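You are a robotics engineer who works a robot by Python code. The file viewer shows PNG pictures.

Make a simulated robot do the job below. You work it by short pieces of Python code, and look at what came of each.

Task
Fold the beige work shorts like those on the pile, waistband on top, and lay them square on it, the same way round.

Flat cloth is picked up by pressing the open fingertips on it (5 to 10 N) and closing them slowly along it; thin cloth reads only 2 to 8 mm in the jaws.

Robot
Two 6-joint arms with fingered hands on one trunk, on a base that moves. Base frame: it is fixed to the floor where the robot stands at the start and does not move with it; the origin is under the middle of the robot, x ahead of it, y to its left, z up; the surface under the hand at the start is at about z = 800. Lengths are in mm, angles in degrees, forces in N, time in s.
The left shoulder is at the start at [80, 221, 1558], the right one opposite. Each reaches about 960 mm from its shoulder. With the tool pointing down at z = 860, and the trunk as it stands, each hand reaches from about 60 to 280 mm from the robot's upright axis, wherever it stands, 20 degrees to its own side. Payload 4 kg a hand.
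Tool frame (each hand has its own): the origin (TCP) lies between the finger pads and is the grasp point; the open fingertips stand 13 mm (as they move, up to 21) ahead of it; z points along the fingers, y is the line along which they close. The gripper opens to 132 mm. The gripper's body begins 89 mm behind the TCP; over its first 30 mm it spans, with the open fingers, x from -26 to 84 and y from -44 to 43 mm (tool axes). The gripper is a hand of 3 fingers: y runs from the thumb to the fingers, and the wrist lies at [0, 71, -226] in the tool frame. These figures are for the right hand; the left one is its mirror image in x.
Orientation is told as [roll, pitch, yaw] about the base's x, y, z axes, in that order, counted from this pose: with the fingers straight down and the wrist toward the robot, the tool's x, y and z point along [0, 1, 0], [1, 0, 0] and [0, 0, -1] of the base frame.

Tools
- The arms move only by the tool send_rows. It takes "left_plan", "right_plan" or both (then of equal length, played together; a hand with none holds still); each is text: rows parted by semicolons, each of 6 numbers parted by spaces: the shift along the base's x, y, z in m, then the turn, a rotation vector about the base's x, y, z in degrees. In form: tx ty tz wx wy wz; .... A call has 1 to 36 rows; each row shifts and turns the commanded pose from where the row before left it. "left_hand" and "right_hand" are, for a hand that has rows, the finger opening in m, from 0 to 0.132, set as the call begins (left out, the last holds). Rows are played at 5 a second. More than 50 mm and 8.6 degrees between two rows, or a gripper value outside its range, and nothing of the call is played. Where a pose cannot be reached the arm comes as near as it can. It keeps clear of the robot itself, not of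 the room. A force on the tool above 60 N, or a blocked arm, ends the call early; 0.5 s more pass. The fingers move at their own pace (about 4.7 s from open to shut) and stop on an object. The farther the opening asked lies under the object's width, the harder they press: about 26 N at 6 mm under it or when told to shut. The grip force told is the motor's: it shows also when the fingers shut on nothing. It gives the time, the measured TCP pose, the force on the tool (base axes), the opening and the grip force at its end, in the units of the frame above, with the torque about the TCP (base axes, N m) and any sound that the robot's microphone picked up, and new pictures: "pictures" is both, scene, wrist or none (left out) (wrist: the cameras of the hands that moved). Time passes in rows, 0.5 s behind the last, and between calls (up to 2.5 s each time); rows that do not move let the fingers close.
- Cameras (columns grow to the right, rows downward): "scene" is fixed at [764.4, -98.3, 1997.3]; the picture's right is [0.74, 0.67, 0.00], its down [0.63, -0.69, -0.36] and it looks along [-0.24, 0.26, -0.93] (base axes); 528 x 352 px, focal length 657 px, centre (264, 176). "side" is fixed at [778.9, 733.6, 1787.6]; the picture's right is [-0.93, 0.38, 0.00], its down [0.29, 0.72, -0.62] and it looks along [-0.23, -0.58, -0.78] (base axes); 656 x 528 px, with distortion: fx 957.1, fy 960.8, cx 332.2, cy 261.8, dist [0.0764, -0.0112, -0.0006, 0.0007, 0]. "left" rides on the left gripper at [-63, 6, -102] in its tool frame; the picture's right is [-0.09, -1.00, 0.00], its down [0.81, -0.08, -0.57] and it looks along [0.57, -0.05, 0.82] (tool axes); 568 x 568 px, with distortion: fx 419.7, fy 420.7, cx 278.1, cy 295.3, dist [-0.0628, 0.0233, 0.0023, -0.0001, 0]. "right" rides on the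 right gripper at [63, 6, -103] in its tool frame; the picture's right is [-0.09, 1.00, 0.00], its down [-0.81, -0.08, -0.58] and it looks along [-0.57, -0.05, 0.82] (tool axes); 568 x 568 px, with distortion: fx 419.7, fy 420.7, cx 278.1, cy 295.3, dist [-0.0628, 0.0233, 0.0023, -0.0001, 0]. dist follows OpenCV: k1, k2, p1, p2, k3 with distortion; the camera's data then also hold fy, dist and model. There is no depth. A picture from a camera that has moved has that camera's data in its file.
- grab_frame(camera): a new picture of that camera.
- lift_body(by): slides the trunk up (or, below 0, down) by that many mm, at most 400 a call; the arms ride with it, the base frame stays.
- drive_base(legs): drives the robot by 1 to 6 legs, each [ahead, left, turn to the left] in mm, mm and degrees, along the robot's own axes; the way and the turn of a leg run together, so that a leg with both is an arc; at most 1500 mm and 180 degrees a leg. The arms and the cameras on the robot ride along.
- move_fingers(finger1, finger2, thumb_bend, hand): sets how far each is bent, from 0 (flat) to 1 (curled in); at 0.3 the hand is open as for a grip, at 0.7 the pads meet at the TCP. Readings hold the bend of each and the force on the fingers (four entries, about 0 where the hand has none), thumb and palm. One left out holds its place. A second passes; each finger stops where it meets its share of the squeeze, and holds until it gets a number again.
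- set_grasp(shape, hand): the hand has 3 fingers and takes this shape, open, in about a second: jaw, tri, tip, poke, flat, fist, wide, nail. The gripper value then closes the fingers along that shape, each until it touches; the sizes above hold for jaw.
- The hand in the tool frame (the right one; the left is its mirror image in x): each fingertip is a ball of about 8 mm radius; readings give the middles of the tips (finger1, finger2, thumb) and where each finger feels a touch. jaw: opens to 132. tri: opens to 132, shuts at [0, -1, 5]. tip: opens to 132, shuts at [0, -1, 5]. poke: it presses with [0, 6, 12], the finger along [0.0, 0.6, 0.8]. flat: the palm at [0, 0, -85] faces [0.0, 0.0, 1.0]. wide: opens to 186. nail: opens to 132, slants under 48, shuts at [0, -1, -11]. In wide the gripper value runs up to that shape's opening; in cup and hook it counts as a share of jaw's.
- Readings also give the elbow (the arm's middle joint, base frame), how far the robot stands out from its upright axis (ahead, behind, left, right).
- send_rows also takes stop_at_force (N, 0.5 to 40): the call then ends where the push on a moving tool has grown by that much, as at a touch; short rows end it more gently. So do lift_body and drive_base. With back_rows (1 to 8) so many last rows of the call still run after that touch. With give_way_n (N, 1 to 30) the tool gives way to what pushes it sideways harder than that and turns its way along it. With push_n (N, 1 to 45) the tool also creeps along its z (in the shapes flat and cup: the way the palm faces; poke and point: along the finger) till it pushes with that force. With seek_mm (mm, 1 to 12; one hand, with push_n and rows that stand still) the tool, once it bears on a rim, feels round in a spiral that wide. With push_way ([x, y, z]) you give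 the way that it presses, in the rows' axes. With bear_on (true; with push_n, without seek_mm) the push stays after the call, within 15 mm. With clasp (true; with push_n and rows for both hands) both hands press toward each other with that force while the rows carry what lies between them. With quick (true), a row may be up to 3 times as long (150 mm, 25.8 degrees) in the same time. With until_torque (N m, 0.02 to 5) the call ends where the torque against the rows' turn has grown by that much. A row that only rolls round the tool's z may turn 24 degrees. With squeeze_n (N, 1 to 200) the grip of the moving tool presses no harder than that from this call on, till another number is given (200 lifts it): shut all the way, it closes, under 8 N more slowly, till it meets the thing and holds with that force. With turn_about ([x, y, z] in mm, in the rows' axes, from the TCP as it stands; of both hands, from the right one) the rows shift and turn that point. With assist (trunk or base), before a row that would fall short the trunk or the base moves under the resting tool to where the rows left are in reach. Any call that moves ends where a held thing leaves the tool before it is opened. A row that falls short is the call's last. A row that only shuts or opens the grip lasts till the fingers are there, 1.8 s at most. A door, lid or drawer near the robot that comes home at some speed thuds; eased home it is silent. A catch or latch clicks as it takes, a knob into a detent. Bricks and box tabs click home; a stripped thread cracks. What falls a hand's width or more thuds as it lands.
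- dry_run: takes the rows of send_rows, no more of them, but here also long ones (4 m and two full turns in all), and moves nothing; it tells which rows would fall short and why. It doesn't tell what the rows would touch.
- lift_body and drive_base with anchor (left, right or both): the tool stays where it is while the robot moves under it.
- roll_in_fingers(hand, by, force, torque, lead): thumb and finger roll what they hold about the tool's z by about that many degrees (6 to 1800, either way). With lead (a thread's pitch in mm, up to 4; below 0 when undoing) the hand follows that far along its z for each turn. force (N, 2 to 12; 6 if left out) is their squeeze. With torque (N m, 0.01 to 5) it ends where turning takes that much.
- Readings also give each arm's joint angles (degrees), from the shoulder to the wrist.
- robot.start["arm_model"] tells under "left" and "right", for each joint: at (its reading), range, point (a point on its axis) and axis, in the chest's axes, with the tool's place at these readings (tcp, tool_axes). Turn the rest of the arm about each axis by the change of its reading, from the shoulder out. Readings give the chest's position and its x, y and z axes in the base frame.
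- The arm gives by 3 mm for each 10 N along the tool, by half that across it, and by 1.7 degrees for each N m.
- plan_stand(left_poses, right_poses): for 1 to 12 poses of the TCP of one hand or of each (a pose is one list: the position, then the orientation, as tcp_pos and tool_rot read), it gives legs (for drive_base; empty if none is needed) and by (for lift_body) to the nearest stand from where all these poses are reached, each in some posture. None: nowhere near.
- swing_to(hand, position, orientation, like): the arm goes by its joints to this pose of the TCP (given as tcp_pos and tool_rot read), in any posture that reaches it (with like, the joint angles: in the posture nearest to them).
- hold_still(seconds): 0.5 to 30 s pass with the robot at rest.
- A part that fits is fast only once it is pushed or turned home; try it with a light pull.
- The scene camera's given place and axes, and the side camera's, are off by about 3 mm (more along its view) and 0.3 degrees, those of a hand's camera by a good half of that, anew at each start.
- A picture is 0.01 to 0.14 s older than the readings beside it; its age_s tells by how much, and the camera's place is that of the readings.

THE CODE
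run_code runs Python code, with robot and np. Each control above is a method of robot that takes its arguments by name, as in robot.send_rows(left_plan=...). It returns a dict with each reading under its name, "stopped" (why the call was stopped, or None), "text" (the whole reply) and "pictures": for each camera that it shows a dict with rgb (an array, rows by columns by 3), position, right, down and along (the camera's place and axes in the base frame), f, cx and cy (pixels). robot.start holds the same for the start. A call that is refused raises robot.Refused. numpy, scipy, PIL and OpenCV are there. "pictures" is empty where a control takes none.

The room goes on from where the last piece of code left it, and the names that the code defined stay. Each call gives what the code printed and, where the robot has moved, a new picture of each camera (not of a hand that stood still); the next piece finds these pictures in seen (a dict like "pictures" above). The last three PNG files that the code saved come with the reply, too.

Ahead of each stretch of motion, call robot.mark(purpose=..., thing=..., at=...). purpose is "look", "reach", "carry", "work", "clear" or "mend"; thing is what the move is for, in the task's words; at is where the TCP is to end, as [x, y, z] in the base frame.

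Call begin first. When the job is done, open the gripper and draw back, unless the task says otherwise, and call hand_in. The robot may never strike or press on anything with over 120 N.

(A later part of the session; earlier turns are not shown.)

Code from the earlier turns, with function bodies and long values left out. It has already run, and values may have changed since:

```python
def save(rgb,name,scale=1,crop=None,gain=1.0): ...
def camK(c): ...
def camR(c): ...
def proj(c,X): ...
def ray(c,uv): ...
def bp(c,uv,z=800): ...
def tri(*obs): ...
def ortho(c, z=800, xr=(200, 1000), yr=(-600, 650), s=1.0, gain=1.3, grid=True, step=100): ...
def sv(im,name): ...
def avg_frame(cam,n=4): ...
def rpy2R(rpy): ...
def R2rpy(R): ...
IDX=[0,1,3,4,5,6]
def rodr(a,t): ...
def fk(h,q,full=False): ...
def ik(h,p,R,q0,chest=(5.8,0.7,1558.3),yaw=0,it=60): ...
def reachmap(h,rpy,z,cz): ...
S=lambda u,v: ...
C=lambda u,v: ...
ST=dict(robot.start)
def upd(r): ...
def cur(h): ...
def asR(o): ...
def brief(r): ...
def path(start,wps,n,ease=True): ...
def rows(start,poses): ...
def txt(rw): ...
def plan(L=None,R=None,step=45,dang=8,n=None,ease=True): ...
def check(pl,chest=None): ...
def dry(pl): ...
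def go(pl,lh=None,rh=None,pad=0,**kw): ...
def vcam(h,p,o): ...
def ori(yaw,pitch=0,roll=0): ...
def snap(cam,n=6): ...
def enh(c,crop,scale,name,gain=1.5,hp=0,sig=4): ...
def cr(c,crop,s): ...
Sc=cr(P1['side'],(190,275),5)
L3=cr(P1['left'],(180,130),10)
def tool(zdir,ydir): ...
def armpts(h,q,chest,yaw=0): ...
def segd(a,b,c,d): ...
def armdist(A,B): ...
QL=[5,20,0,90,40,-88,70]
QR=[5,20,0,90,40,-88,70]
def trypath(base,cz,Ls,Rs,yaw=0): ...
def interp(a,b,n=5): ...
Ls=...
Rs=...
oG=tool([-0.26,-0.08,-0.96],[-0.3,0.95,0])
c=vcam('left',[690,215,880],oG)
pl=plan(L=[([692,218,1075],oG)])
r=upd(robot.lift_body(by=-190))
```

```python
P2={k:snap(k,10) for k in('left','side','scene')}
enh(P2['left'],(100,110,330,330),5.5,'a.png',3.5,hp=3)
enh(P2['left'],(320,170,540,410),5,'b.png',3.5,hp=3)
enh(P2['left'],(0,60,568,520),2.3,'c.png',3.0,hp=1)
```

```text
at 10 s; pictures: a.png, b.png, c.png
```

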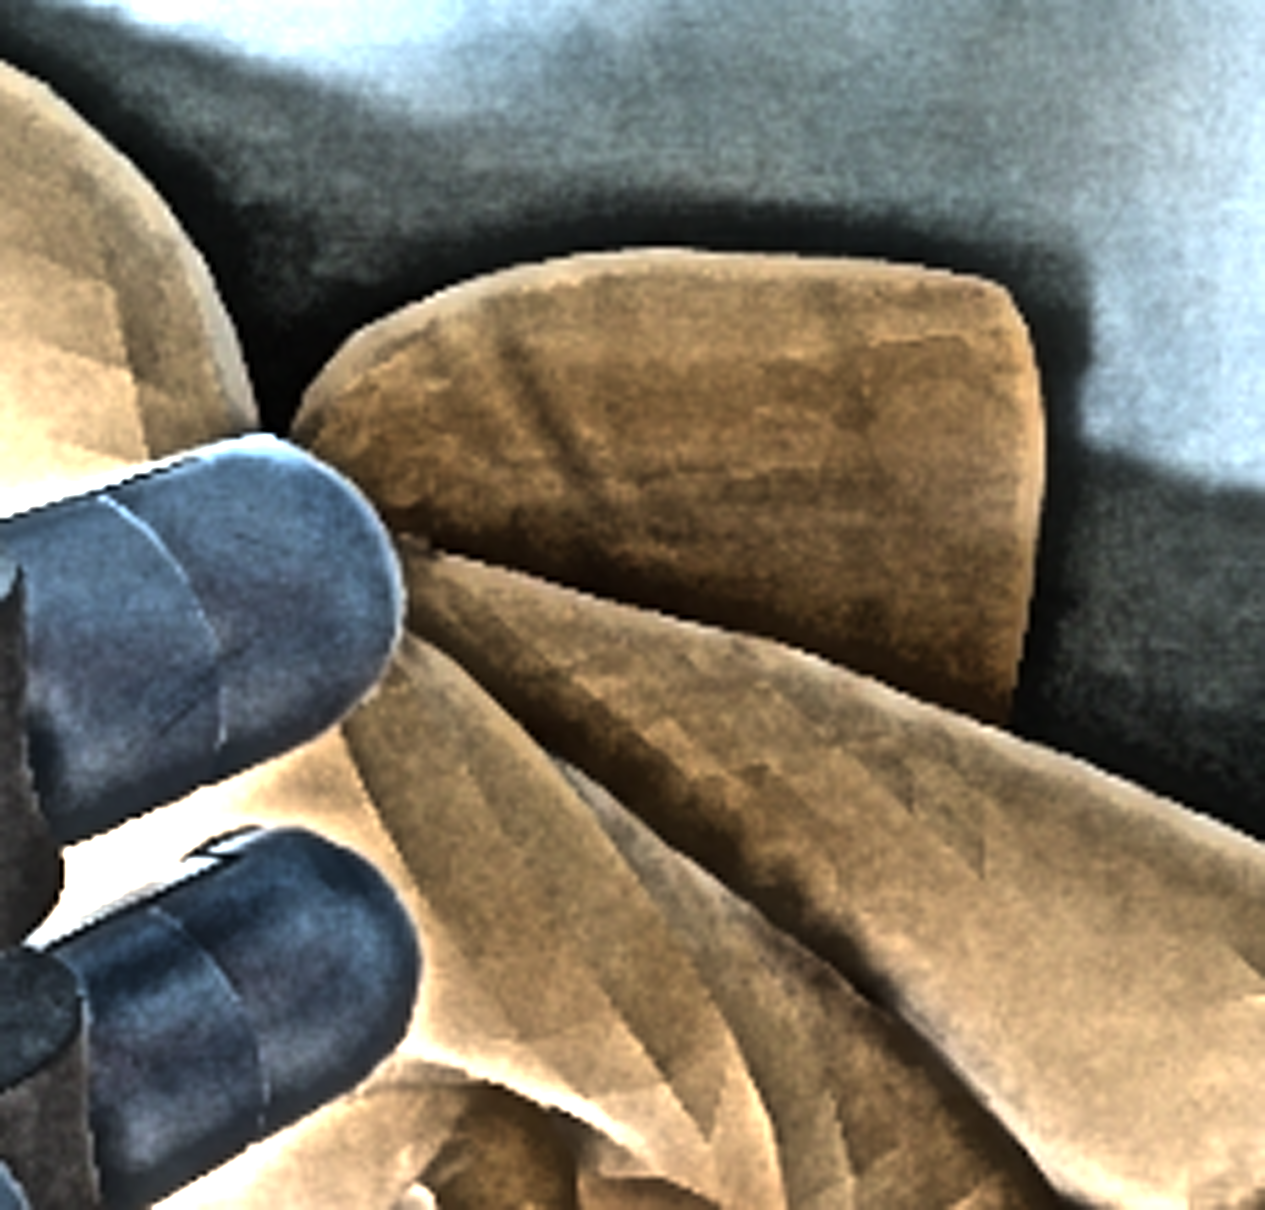

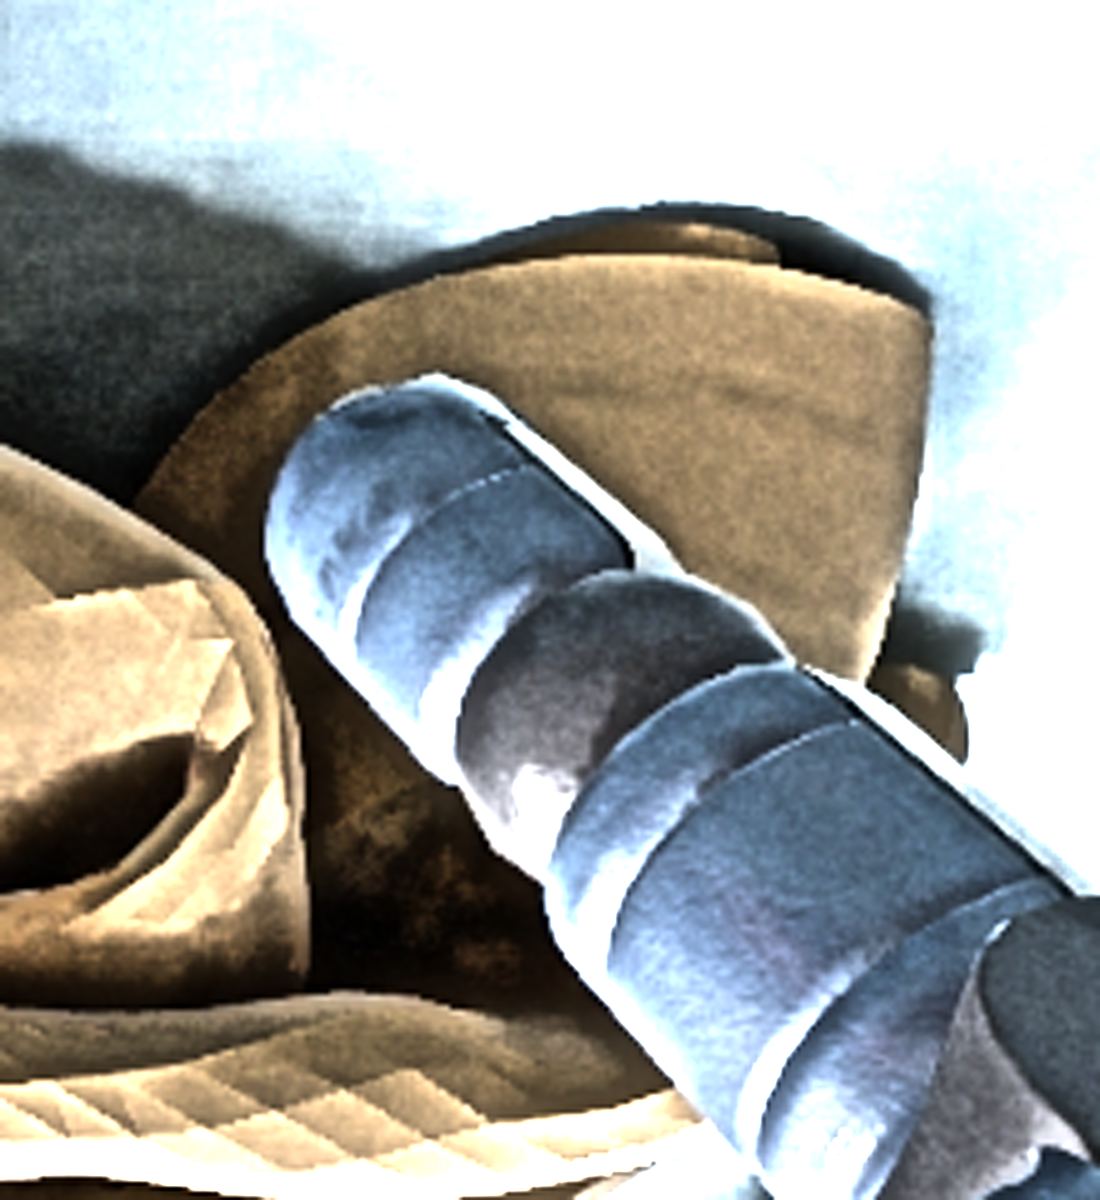

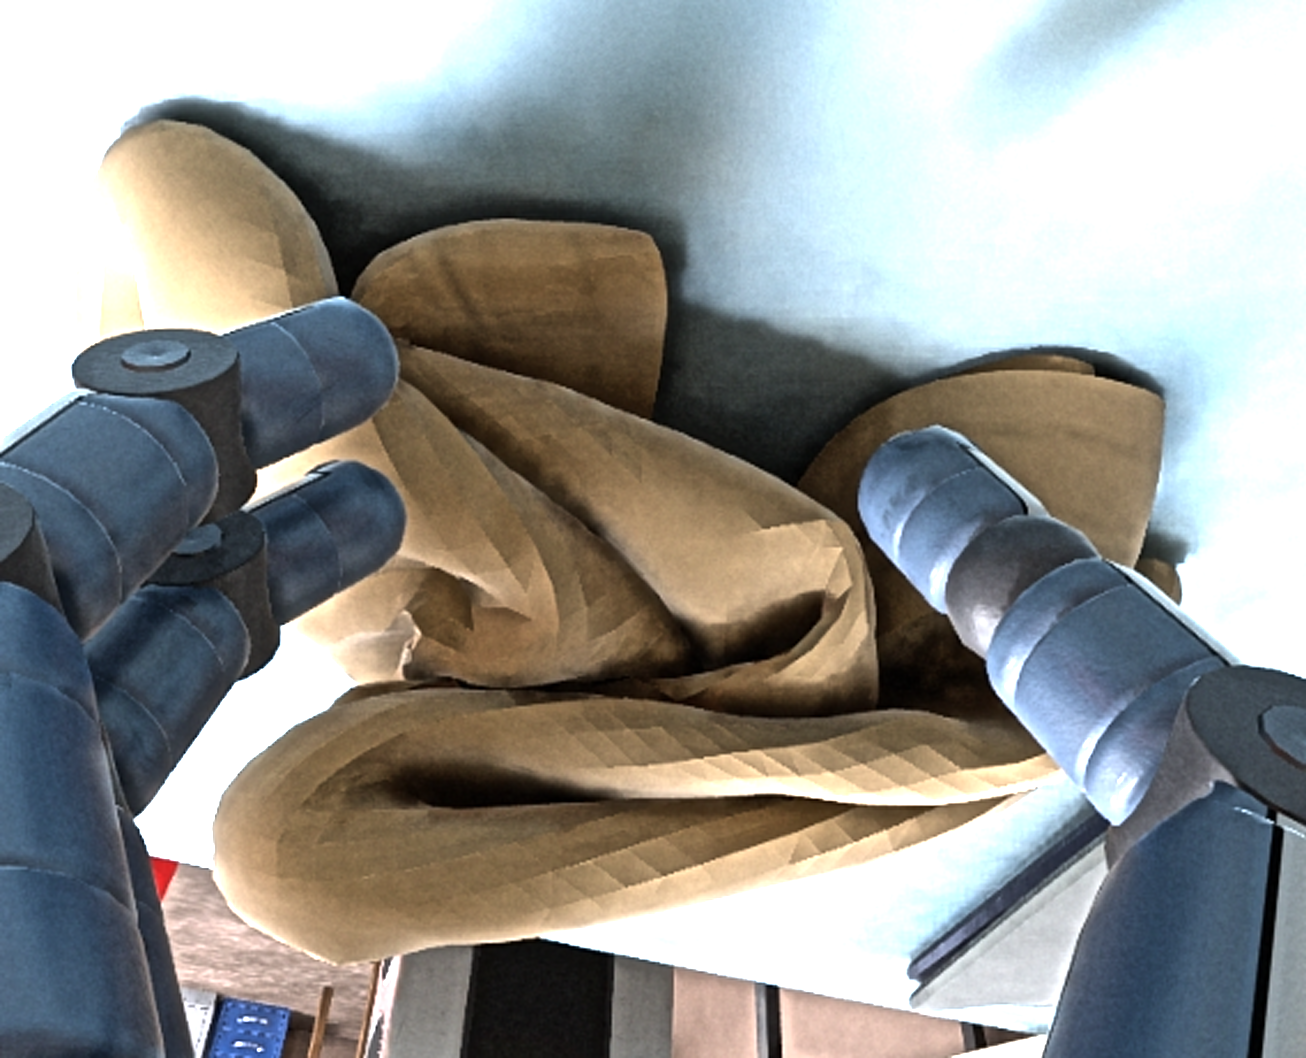

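```python
La=cr(P2['left'],(100,110),5.5); Lb=cr(P2['left'],(320,170),5)
print('A',tri(La(1008,285),L3(705,215),Sc(247,802)))
print('seam@line',tri(La(490,300),L3(290,410)),tri(La(480,290),Sc(365,925)))
for uv in [(1008,285),(1045,450),(1015,720),(660,250),(480,290),(600,495),(300,430),(410,540),(750,630)]:
    c,p=La(*uv); print(uv,bp(c,p,815),bp(c,p,822))
print('loop corner',tri(Lb(930,320),C(668,1018)), tri(Lb(930,320),Sc(68,410)))
# depth of the overhang's rim: match its silhouette with the view from above
for uv in [(410,540),(750,630),(1015,720),(1264,835)]:
    c,p=La(*uv); print('rim',uv,[bp(c,p,z) for z in (830,840,850,860)])
for uv in [(810,425),(1150,380),(470,530),(640,470)]:
    c,p=L3(*uv); print('top rim',uv,[bp(c,p,z) for z in (830,850)])
```

```text
A (array([678. , 210. , 812.9]), [7.508769534921553, 2.189631268242321, 3.2656868091818247])
seam@line (array([662.6, 248.4, 812.8]), [2.916363546716945, 1.44837556192653]) (array([665.6, 249.3, 818.7]), [4.306433606040956, 1.5766112270421129])
(1008, 285) [680.9 213.5 815. ] [685.2 215.2 822. ]
(1045, 450) [668.1 204.8 815. ] [672.9 206.9 822. ]
(1015, 720) [639.6 195.3 815. ] [645.8 197.8 822. ]
(660, 250) [673.3 238.7 815. ] [677.9 239.2 822. ]
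(480, 290) [664.5 250.5 815. ] [669.5 250.4 822. ]
(600, 495) [649.1 236.7 815. ] [654.8 237.3 822. ]
(300, 430) [645.7 261.1 815. ] [651.6 260.5 822. ]
(410, 540) [637.9 250.4 815. ] [644.2 250.3 822. ]
(750, 630) [640.  220.7 815. ] [646.2 222.  822. ]
loop corner (array([680.8,  91. , 805.7]), [5.84611104627915, 1.5664218715989064]) (array([683. ,  86.1, 803.9]), [4.358927241195752, 1.7212296705385621])
rim (410, 540) [array([651.3, 250.2, 830. ]), array([660.3, 250.2, 840. ]), array([669.2, 250.1, 850. ]), array([678.2, 250. , 860. ])]
rim (750, 630) [array([653.2, 223.5, 830. ]), array([662. , 225.3, 840. ]), array([670.8, 227.2, 850. ]), array([679.6, 229.1, 860. ])]
rim (1015, 720) [array([652.9, 200.6, 830. ]), array([661.7, 204.1, 840. ]), array([670.5, 207.7, 850. ]), array([679.3, 211.2, 860. ])]
rim (1264, 835) [array([649.3, 175.8, 830. ]), array([658.4, 181.2, 840. ]), array([667.4, 186.5, 850. ]), array([676.5, 191.8, 860. ])]
top rim (810, 425) [array([653.6, 201.7, 830. ]), array([648.9, 200.4, 850. ])]
top rim (1150, 380) [array([655., 174., 830.]), array([650.2, 174.3, 850. ])]
top rim (470, 530) [array([647.5, 229.9, 830. ]), array([643.1, 227. , 850. ])]
top rim (640, 470) [array([651.2, 215.7, 830. ]), array([646.6, 213.6, 850. ])]
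at 10 s; pictures: none, as the robot has not moved
```

```python
oG2=tool([-0.11,0.035,-1],[-0.31,0.95,0.07])
pl=plan(L=[([682,216,848],oG),([665,212,830],oG2)],step=25); check(pl)
r=go(pl,lh=0.038)
pl=plan(L=[([664,212,806],oG2)],step=4,ease=False)
r=go(pl,stop_at_force=6); print(r['left_fingertips'],r['left_finger forces'],r['text'])
```

```text
left rows 5 worst 0.2 at 0 q_end [  4.9  35.4   0.   56.2  36.3 -87.7 105.1]
time=11.2; stopped=None; left_tcp_pos=[665.2, 212.2, 829.3]; left_tool_rot=[5.1, -3.8, 108.2]; left_ft_force=[-0.9, -0.7, 1.2]; left_gripper_width=38.0; left_finger_force=0.0; left_joint angles=[4.9, 34.4, 0.0, 58.5, 36.2, -88.3, 105.7]; right_tcp_pos=[497.5, -180.9, 901.5]; right_tool_rot=[30.8, -8.0, -77.2]; right_ft_force=[-0.5, -1.0, 0.0]; right_gripper_width=131.9; right_finger_force=0.2; right_joint angles=[5.1, -7.6, 0.0, 123.1, 40.1, -97.5, 70.7]; chest position=[3.5, 0.2, 1368.5]; robot x, y, heading=[-1.5, -1.5, 0.2]
time=13.0; stopped=stopped in row 6 (left hand): the force on the tool changed by as much as was asked; the commanded pose now lies on the row's line, as far along as the tool got; left_tcp_pos=[664.3, 211.7, 817.3]; left_tool_rot=[5.2, -3.8, 108.2]; left_ft_force=[-0.7, -0.7, 3.2]; left_gripper_width=36.9; left_finger_force=0.1; left_joint angles=[4.9, 34.4, 0.0, 56.4, 36.3, -86.6, 104.5]; right_tcp_pos=[497.5, -180.9, 901.5]; right_tool_rot=[30.8, -8.1, -77.2]; right_ft_force=[-0.1, -1.5, -0.3]; right_gripper_width=131.9; right_finger_force=0.1; right_joint angles=[5.1, -7.6, 0.0, 123.1, 40.1, -97.5, 70.7]; chest position=[3.4, 0.2, 1368.5]; robot x, y, heading=[-1.5, -1.5, 0.2]
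[[-12.0, 27.5, 5.2], [12.0, 26.9, 5.3], [-0.3, -27.7, 3.5]] [0.0, 0.0, 0.0, 0.0, 1.1, 0.0] time: 13.0
left_tcp_pos: [664.3, 211.7, 817.3]
left_tool_rot: [5.2, -3.8, 108.2]
left_ft_force: [-0.7, -0.7, 3.2]
left_ft_torque: [0.18, -0.26, 0.0]
left_gripper_width: 36.9
left_finger_force: 0.1
left_shape: jaw
left_bend: [0.58, 0.59, 0.59]
left_finger forces: [0.0, 0.0, 0.0, 0.0, 1.1, 0.0]
left_fingertips: [[-12.0, 27.5, 5.2], [12.0, 26.9, 5.3], [-0.3, -27.7, 3.5]]
left_touch: [-, -, [-4.2, -30.2, 14.8]]
left_joint angles: [4.9, 34.4, 0.0, 56.4, 36.3, -86.6, 104.5]
left_elbow: [322.0, 242.0, 1081.0]
right_tcp_pos: [497.5, -180.9, 901.5]
right_tool_rot: [30.8, -8.1, -77.2]
right_ft_force: [-0.1, -1.5, -0.3]
right_ft_torque: [0.17, -0.01, 0.12]
right_gripper_width: 131.9
right_finger_force: 0.1
right_shape: jaw
right_bend: [0.3, 0.3, 0.3]
right_finger forces: [0.1, 0.0, 0.1, 0.0, 0.2, 0.0]
right_fingertips: [[11.5, 73.8, 5.0], [-12.1, 73.8, 4.9], [0.7, -74.9, 4.0]]
right_joint angles: [5.1, -7.6, 0.0, 123.1, 40.1, -97.5, 70.7]
right_elbow: [68.0, -220.0, 992.0]
left joints allow a turn about the tool's z of: [40.0, -60.0]
trunk travel left (down, up): [-621.0, 219.0]
robot x, y, heading: [-1.5, -1.5, 0.2]
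stands out: [760.0, 290.0, 330.0, 300.0]
chest position: [3.4, 0.2, 1368.5]
chest axes: [[1.0, 0.0001, -0.0024], [-0.0001, 1.0, -0.0001], [0.0024, 0.0001, 1.0]]
stopped in row 6 (left hand): the force on the tool changed by as much as was asked; the commanded pose now lies on the row's line, as far along as the tool got
at 13 s; pictures: scene, left, side
```

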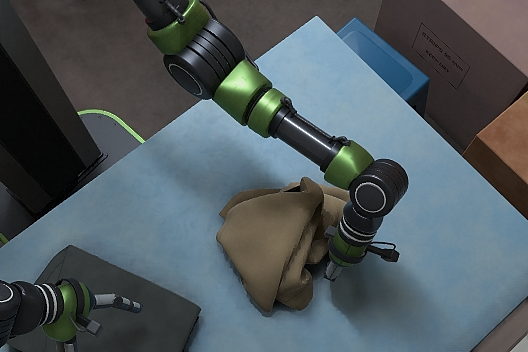

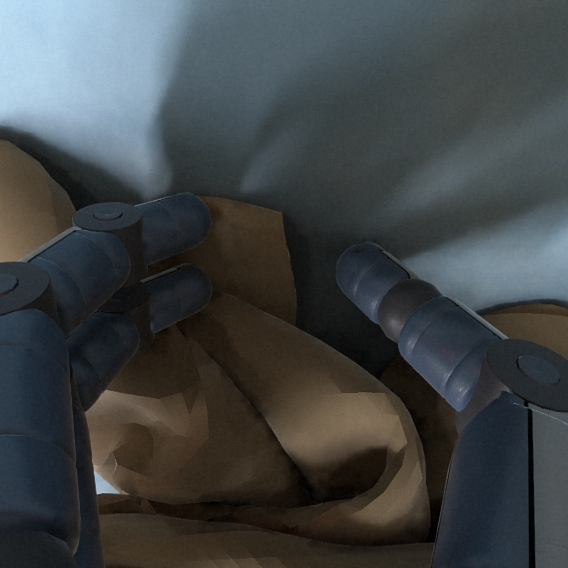

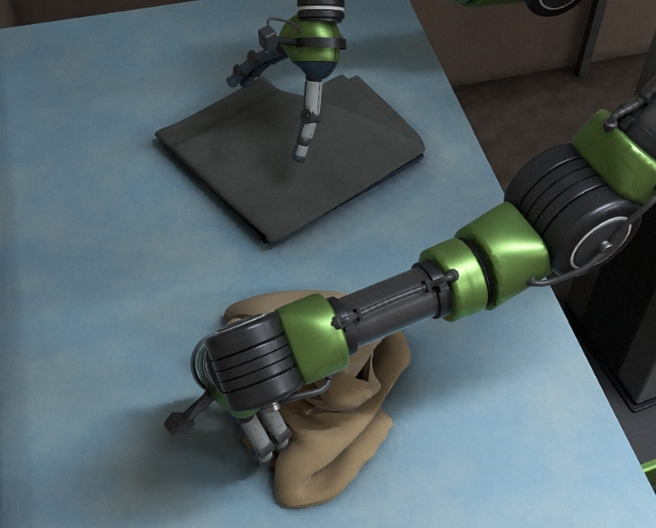

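```python
P3={k:snap(k,10) for k in('left',)}
enh(P3['left'],(90,160,390,400),4,'a.png',3.5,hp=2)
```

```text
at 13 s; pictures: a.png
```

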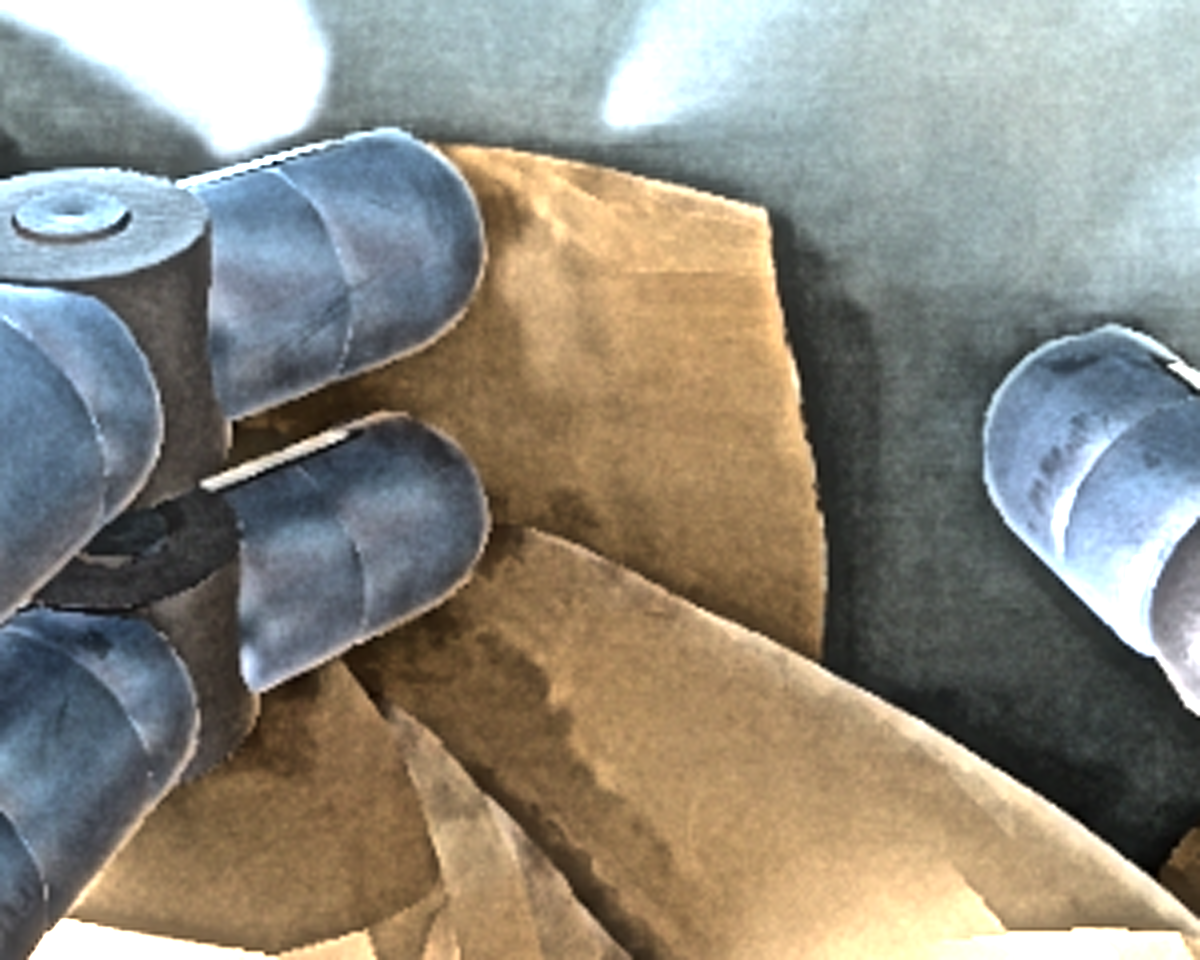

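```python
oG3=tool([-0.10,0.0,-1],[-0.31,0.95,0.03])
pl=plan(L=[(cur('left')[0],oG3)],n=2)
r=go(pl,pad=2,push_n=7); print(r['left_fingertips'],r['left_finger forces'],r.get('left_touch'))
r=upd(robot.send_rows(left_plan=txt(np.zeros((8,6))),left_hand=0.0,push_n=6)); brief(r); print(r['left_fingertips'],r['left_finger forces'],r.get('left_touch'))
```

```text
time=14.0; stopped=None; left_tcp_pos=[664.3, 211.8, 816.2]; left_tool_rot=[5.3, -2.2, 107.9]; left_ft_force=[-1.6, -1.5, 6.6]; left_gripper_width=38.4; left_finger_force=0.0; left_joint angles=[5.5, 34.5, 0.0, 55.8, 38.0, -86.6, 103.3]; right_tcp_pos=[497.0, -181.1, 901.5]; right_tool_rot=[30.8, -8.0, -77.2]; right_ft_force=[-0.3, -1.1, -0.2]; right_gripper_width=131.9; right_finger_force=0.1; right_joint angles=[5.1, -7.6, 0.0, 123.0, 40.1, -97.5, 70.7]; chest position=[2.7, 0.0, 1368.6]; robot x, y, heading=[-1.5, -1.5, 0.2]
[[-12.0, 27.5, 5.2], [12.0, 26.9, 5.3], [-0.4, -29.3, 3.9]] [0.0, 0.0, 0.1, 0.0, 1.7, 0.1] [None, None, [-4.8, -30.8, 13.4]]
time=17.6; stopped=None; left_tcp_pos=[664.2, 212.4, 815.5]; left_tool_rot=[5.3, -2.2, 108.0]; left_ft_force=[-2.0, 0.1, 5.9]; left_gripper_width=0.8; left_finger_force=25.9; left_joint angles=[5.5, 34.5, 0.0, 55.8, 37.9, -86.5, 103.3]; right_tcp_pos=[497.2, -180.8, 901.5]; right_tool_rot=[30.8, -8.1, -77.2]; right_ft_force=[-0.4, -1.2, 0.0]; right_gripper_width=131.9; right_finger_force=0.1; right_joint angles=[5.1, -7.6, 0.0, 123.0, 40.1, -97.5, 70.7]; chest position=[2.8, 0.2, 1368.5]; robot x, y, heading=[-1.5, -1.5, 0.2]
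[[-11.5, 9.0, 4.7], [11.7, 6.5, 3.6], [-0.6, -4.3, 1.7]] [0.0, 0.0, 0.0, 0.0, 0.0, 0.0] None
at 18 s; pictures: scene, left, side
```

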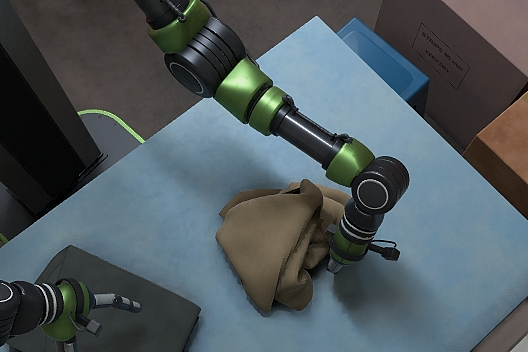

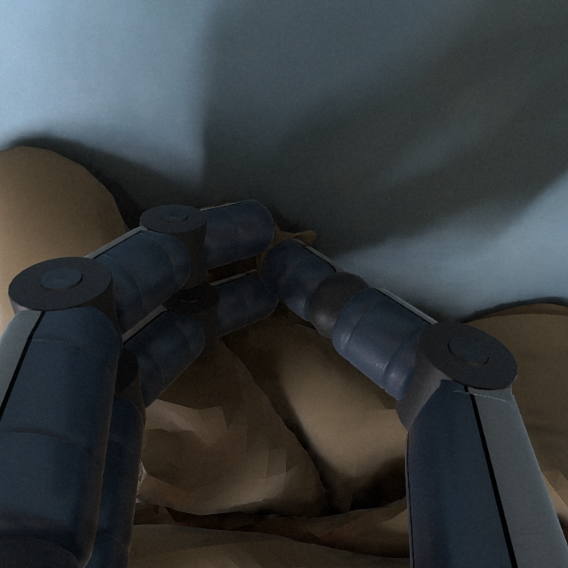

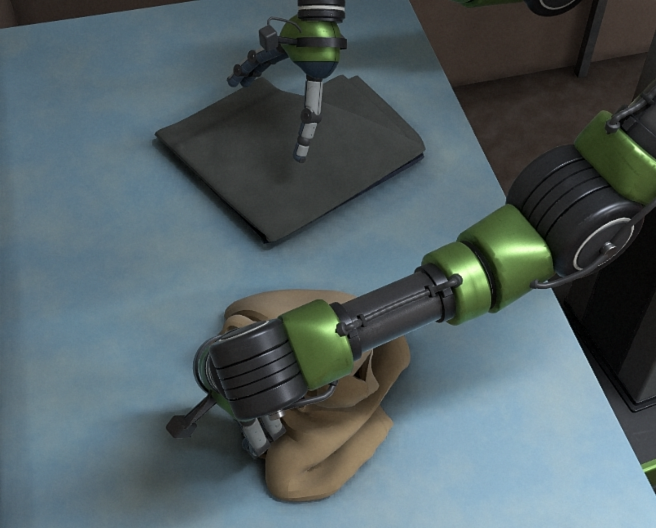

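```python
robot.mark(purpose='work',thing='beige work shorts: lift by the waistband corner',at=[560,200,1450])
pl=plan(L=[([682,216,880],tool([0.05,0,-1],[-0.31,0.95,0]))],step=15); check(pl)
r=go(pl); print(r['left_fingertips'])
P3={k:snap(k,6) for k in('left',)}
enh(P3['left'],(120,120,440,400),3.5,'a.png',3.0,hp=2)
```

```text
left rows 7 worst 0.3 at 2 q_end [  6.3  32.1   0.   69.3  39.3 -89.3 104.7]
time=19.5; stopped=None; left_tcp_pos=[681.2, 215.7, 877.2]; left_tool_rot=[-2.2, 1.0, 108.1]; left_ft_force=[-2.0, -1.5, 0.5]; left_gripper_width=0.4; left_finger_force=26.2; left_joint angles=[6.3, 31.5, 0.0, 70.5, 39.5, -89.8, 105.2]; right_tcp_pos=[497.3, -180.9, 901.5]; right_tool_rot=[30.8, -8.1, -77.2]; right_ft_force=[-0.1, -1.3, -0.2]; right_gripper_width=131.9; right_finger_force=0.0; right_joint angles=[5.1, -7.7, 0.0, 123.1, 40.1, -97.5, 70.7]; chest position=[3.3, 0.2, 1368.5]; robot x, y, heading=[-1.5, -1.5, 0.2]
[[-11.5, 9.0, 4.7], [11.7, 6.5, 3.6], [-0.4, -4.3, 2.4]]
at 20 s; pictures: scene, left, side, a.png
```

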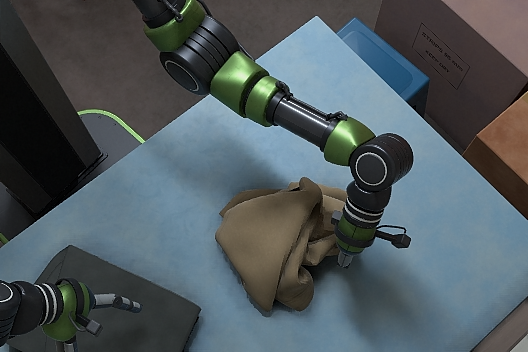

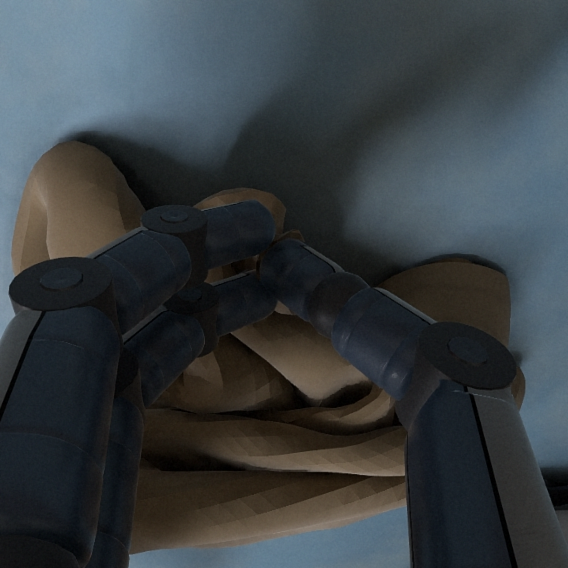

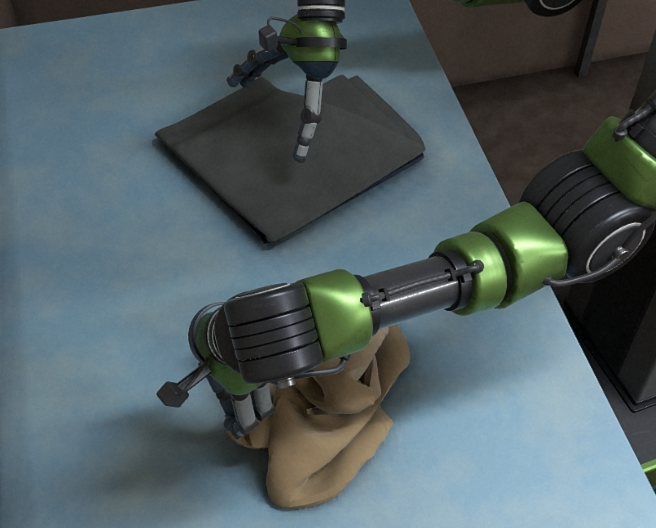

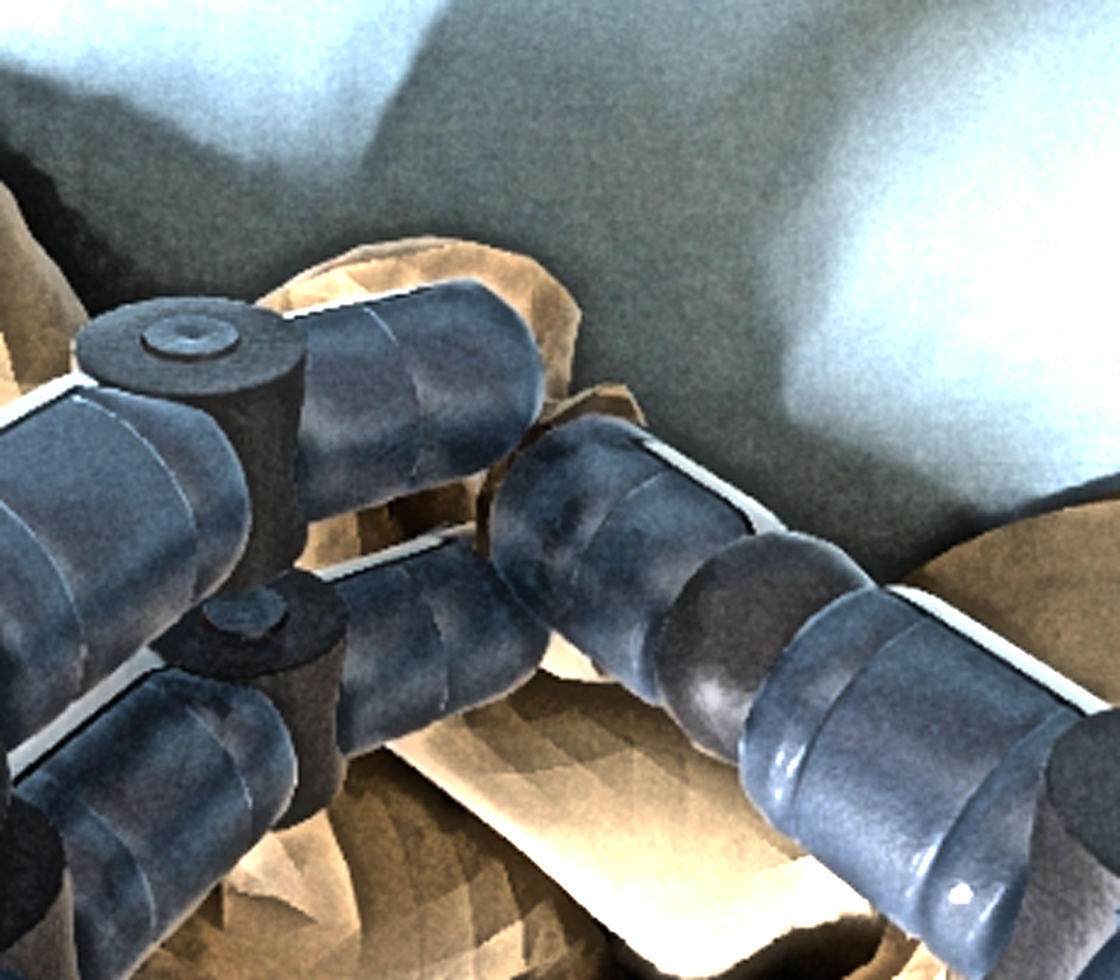

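```python
r=upd(robot.lift_body(by=190)); brief(r); print(r['left_fingertips'])
P3={k:snap(k,6) for k in('left',)}
enh(P3['left'],(120,120,440,400),3.5,'a.png',3.0,hp=2)
```

```text
time=22.4; stopped=None; left_tcp_pos=[681.3, 215.1, 1066.4]; left_tool_rot=[-2.2, 1.0, 108.1]; left_ft_force=[-1.5, -1.5, -0.4]; left_gripper_width=0.4; left_finger_force=26.5; left_joint angles=[6.3, 31.5, 0.0, 70.5, 39.5, -89.8, 105.2]; right_tcp_pos=[496.7, -180.6, 1090.1]; right_tool_rot=[30.7, -8.0, -77.2]; right_ft_force=[0.1, -1.2, -0.6]; right_gripper_width=131.9; right_finger_force=0.1; right_joint angles=[5.0, -7.8, 0.0, 123.0, 40.1, -97.4, 70.7]; chest position=[3.5, 0.2, 1558.2]; robot x, y, heading=[-1.5, -1.5, 0.2]
[[-11.5, 9.0, 4.7], [11.7, 6.5, 3.6], [-0.4, -4.3, 2.4]]
at 23 s; pictures: scene, right, left, side, a.png
```

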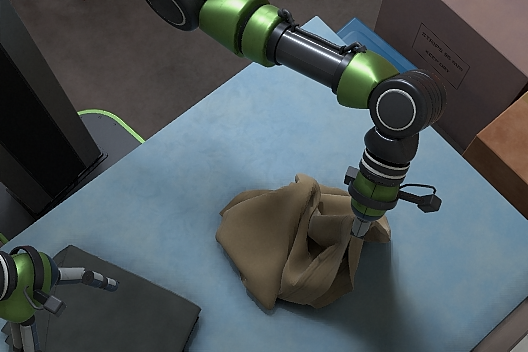

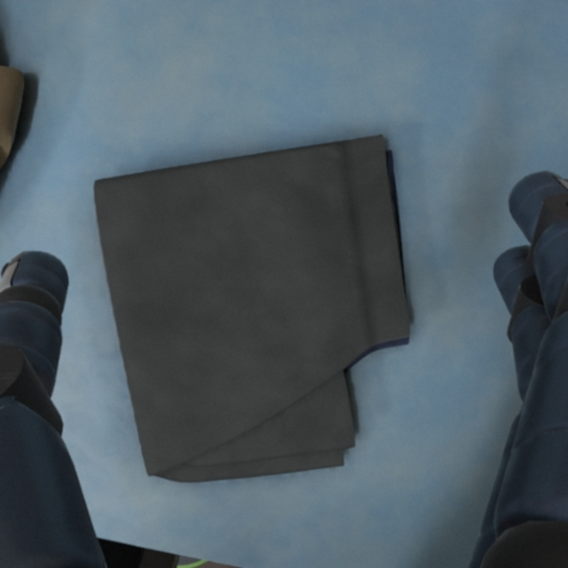

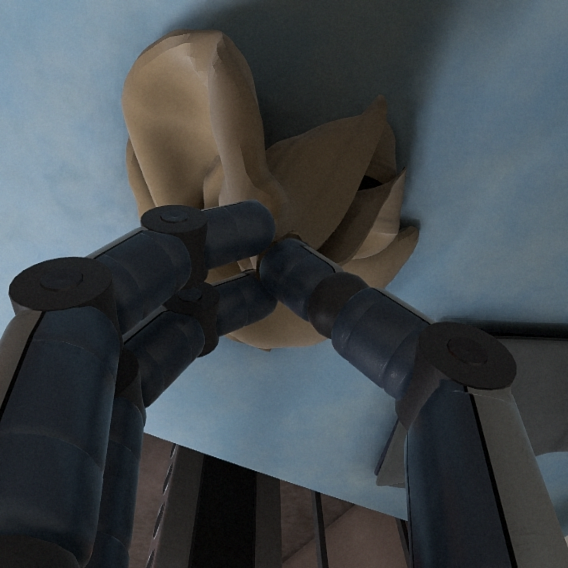

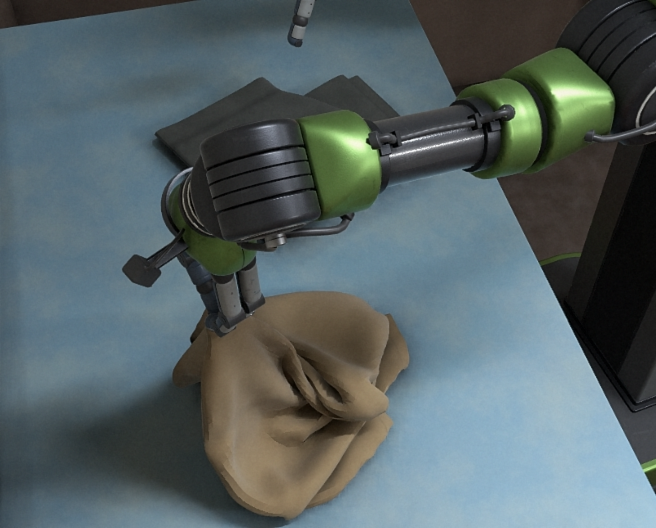

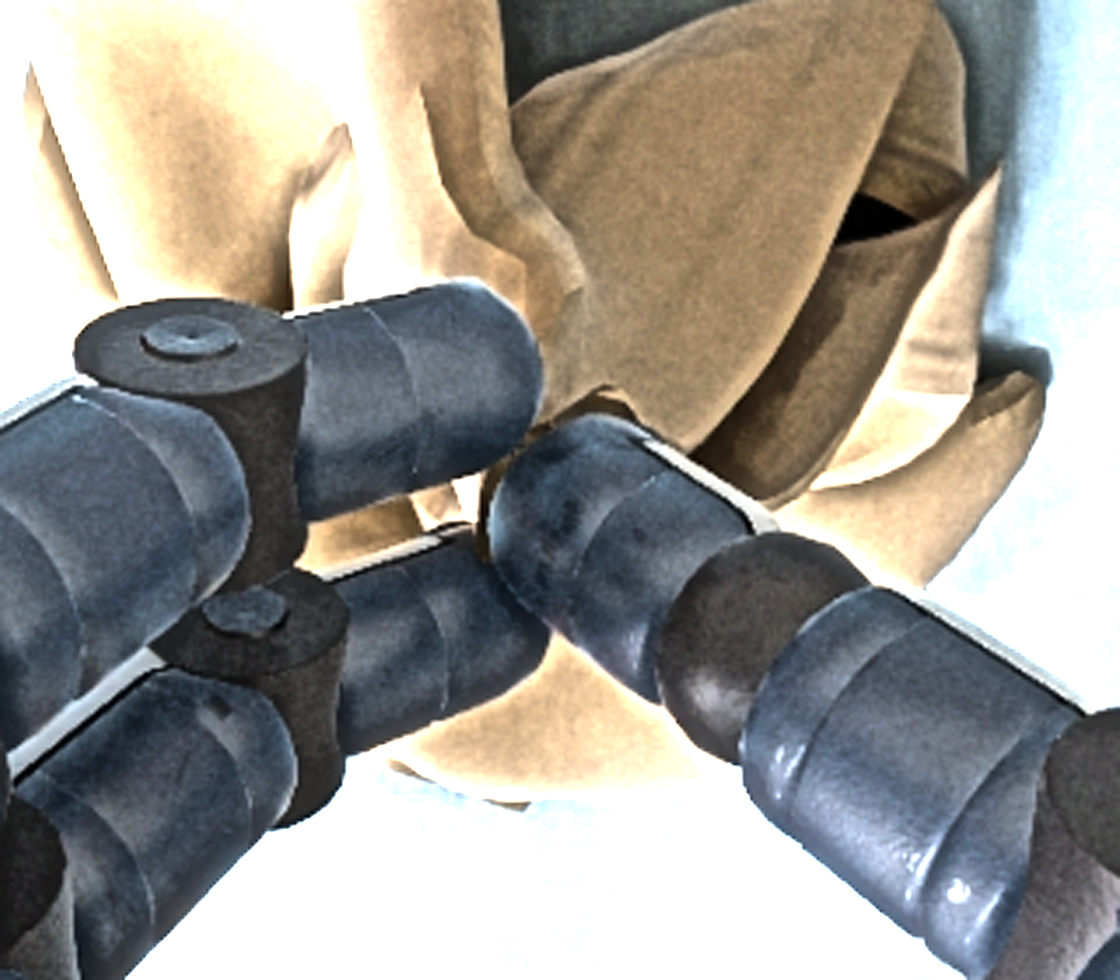

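```python
oH=tool([0.75,-0.1,-0.65],[-0.05,1,0])
pl=plan(L=[([665,215,1250],tool([0.42,0,-0.9],[-0.2,1,0])),([640,215,1480],oH)],step=25); check(pl); dry(pl)
r=go(pl,pad=3); print(r['left_fingertips'])
```

```text
left rows 19 worst 0.1 at 18 q_end [  12.5   41.1    0.   122.9   59.5 -108.8  107.7]
every row is in reach
left fingertips at the last pose, as now bent (base frame): [[652.0, 224.0, 1487.0], [636.0, 221.0, 1469.0], [642.0, 211.0, 1480.0]]
time=27.5; stopped=None; left_tcp_pos=[640.6, 216.0, 1481.4]; left_tool_rot=[-49.3, 5.0, 86.7]; left_ft_force=[-2.3, -1.9, 0.2]; left_gripper_width=0.4; left_finger_force=26.5; left_joint angles=[12.6, 41.4, 0.0, 123.9, 60.0, -109.4, 108.3]; right_tcp_pos=[497.7, -180.8, 1091.7]; right_tool_rot=[30.8, -8.1, -77.2]; right_ft_force=[-0.6, -0.9, -0.8]; right_gripper_width=131.9; right_finger_force=0.1; right_joint angles=[5.1, -7.7, 0.0, 123.2, 40.1, -97.6, 70.7]; chest position=[4.0, 0.5, 1558.1]; robot x, y, heading=[-1.5, -1.5, 0.2]
[[-11.5, 9.0, 4.7], [11.7, 6.5, 3.6], [-0.4, -4.3, 2.4]]
at 28 s; pictures: scene, left, side
```

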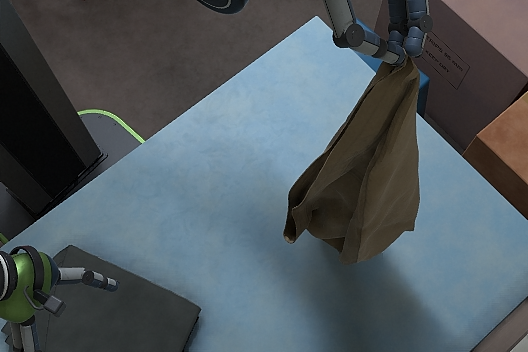

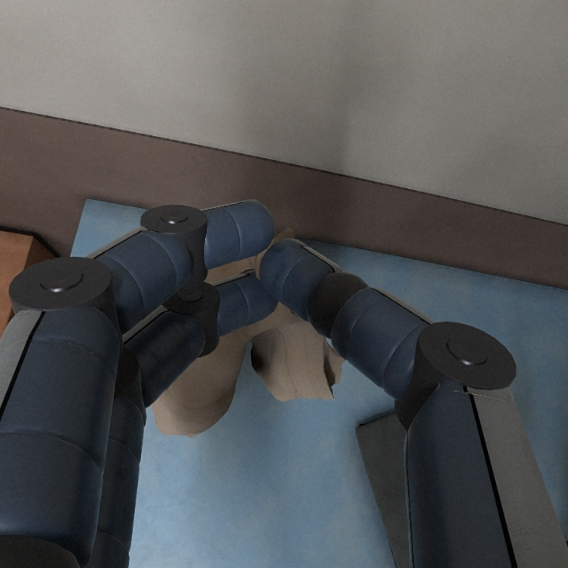

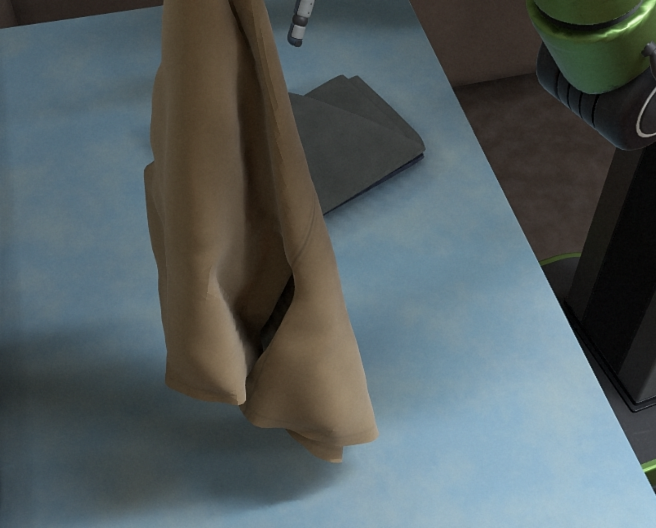

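```python
P4={k:snap(k,8) for k in('left','scene','side')}
enh(P4['scene'],(265,30,445,280),5,'a.png',2.4,hp=2,sig=3)
enh(P4['side'],(120,0,400,480),2.7,'b.png',1.9,hp=3)
enh(P4['left'],(140,280,360,450),5.5,'c.png',1.7,hp=3)
print(np.abs(P4['side']['rgb']-seen['side']['rgb']).max())
```

```text
123.625
at 32 s; pictures: a.png, b.png, c.png
```

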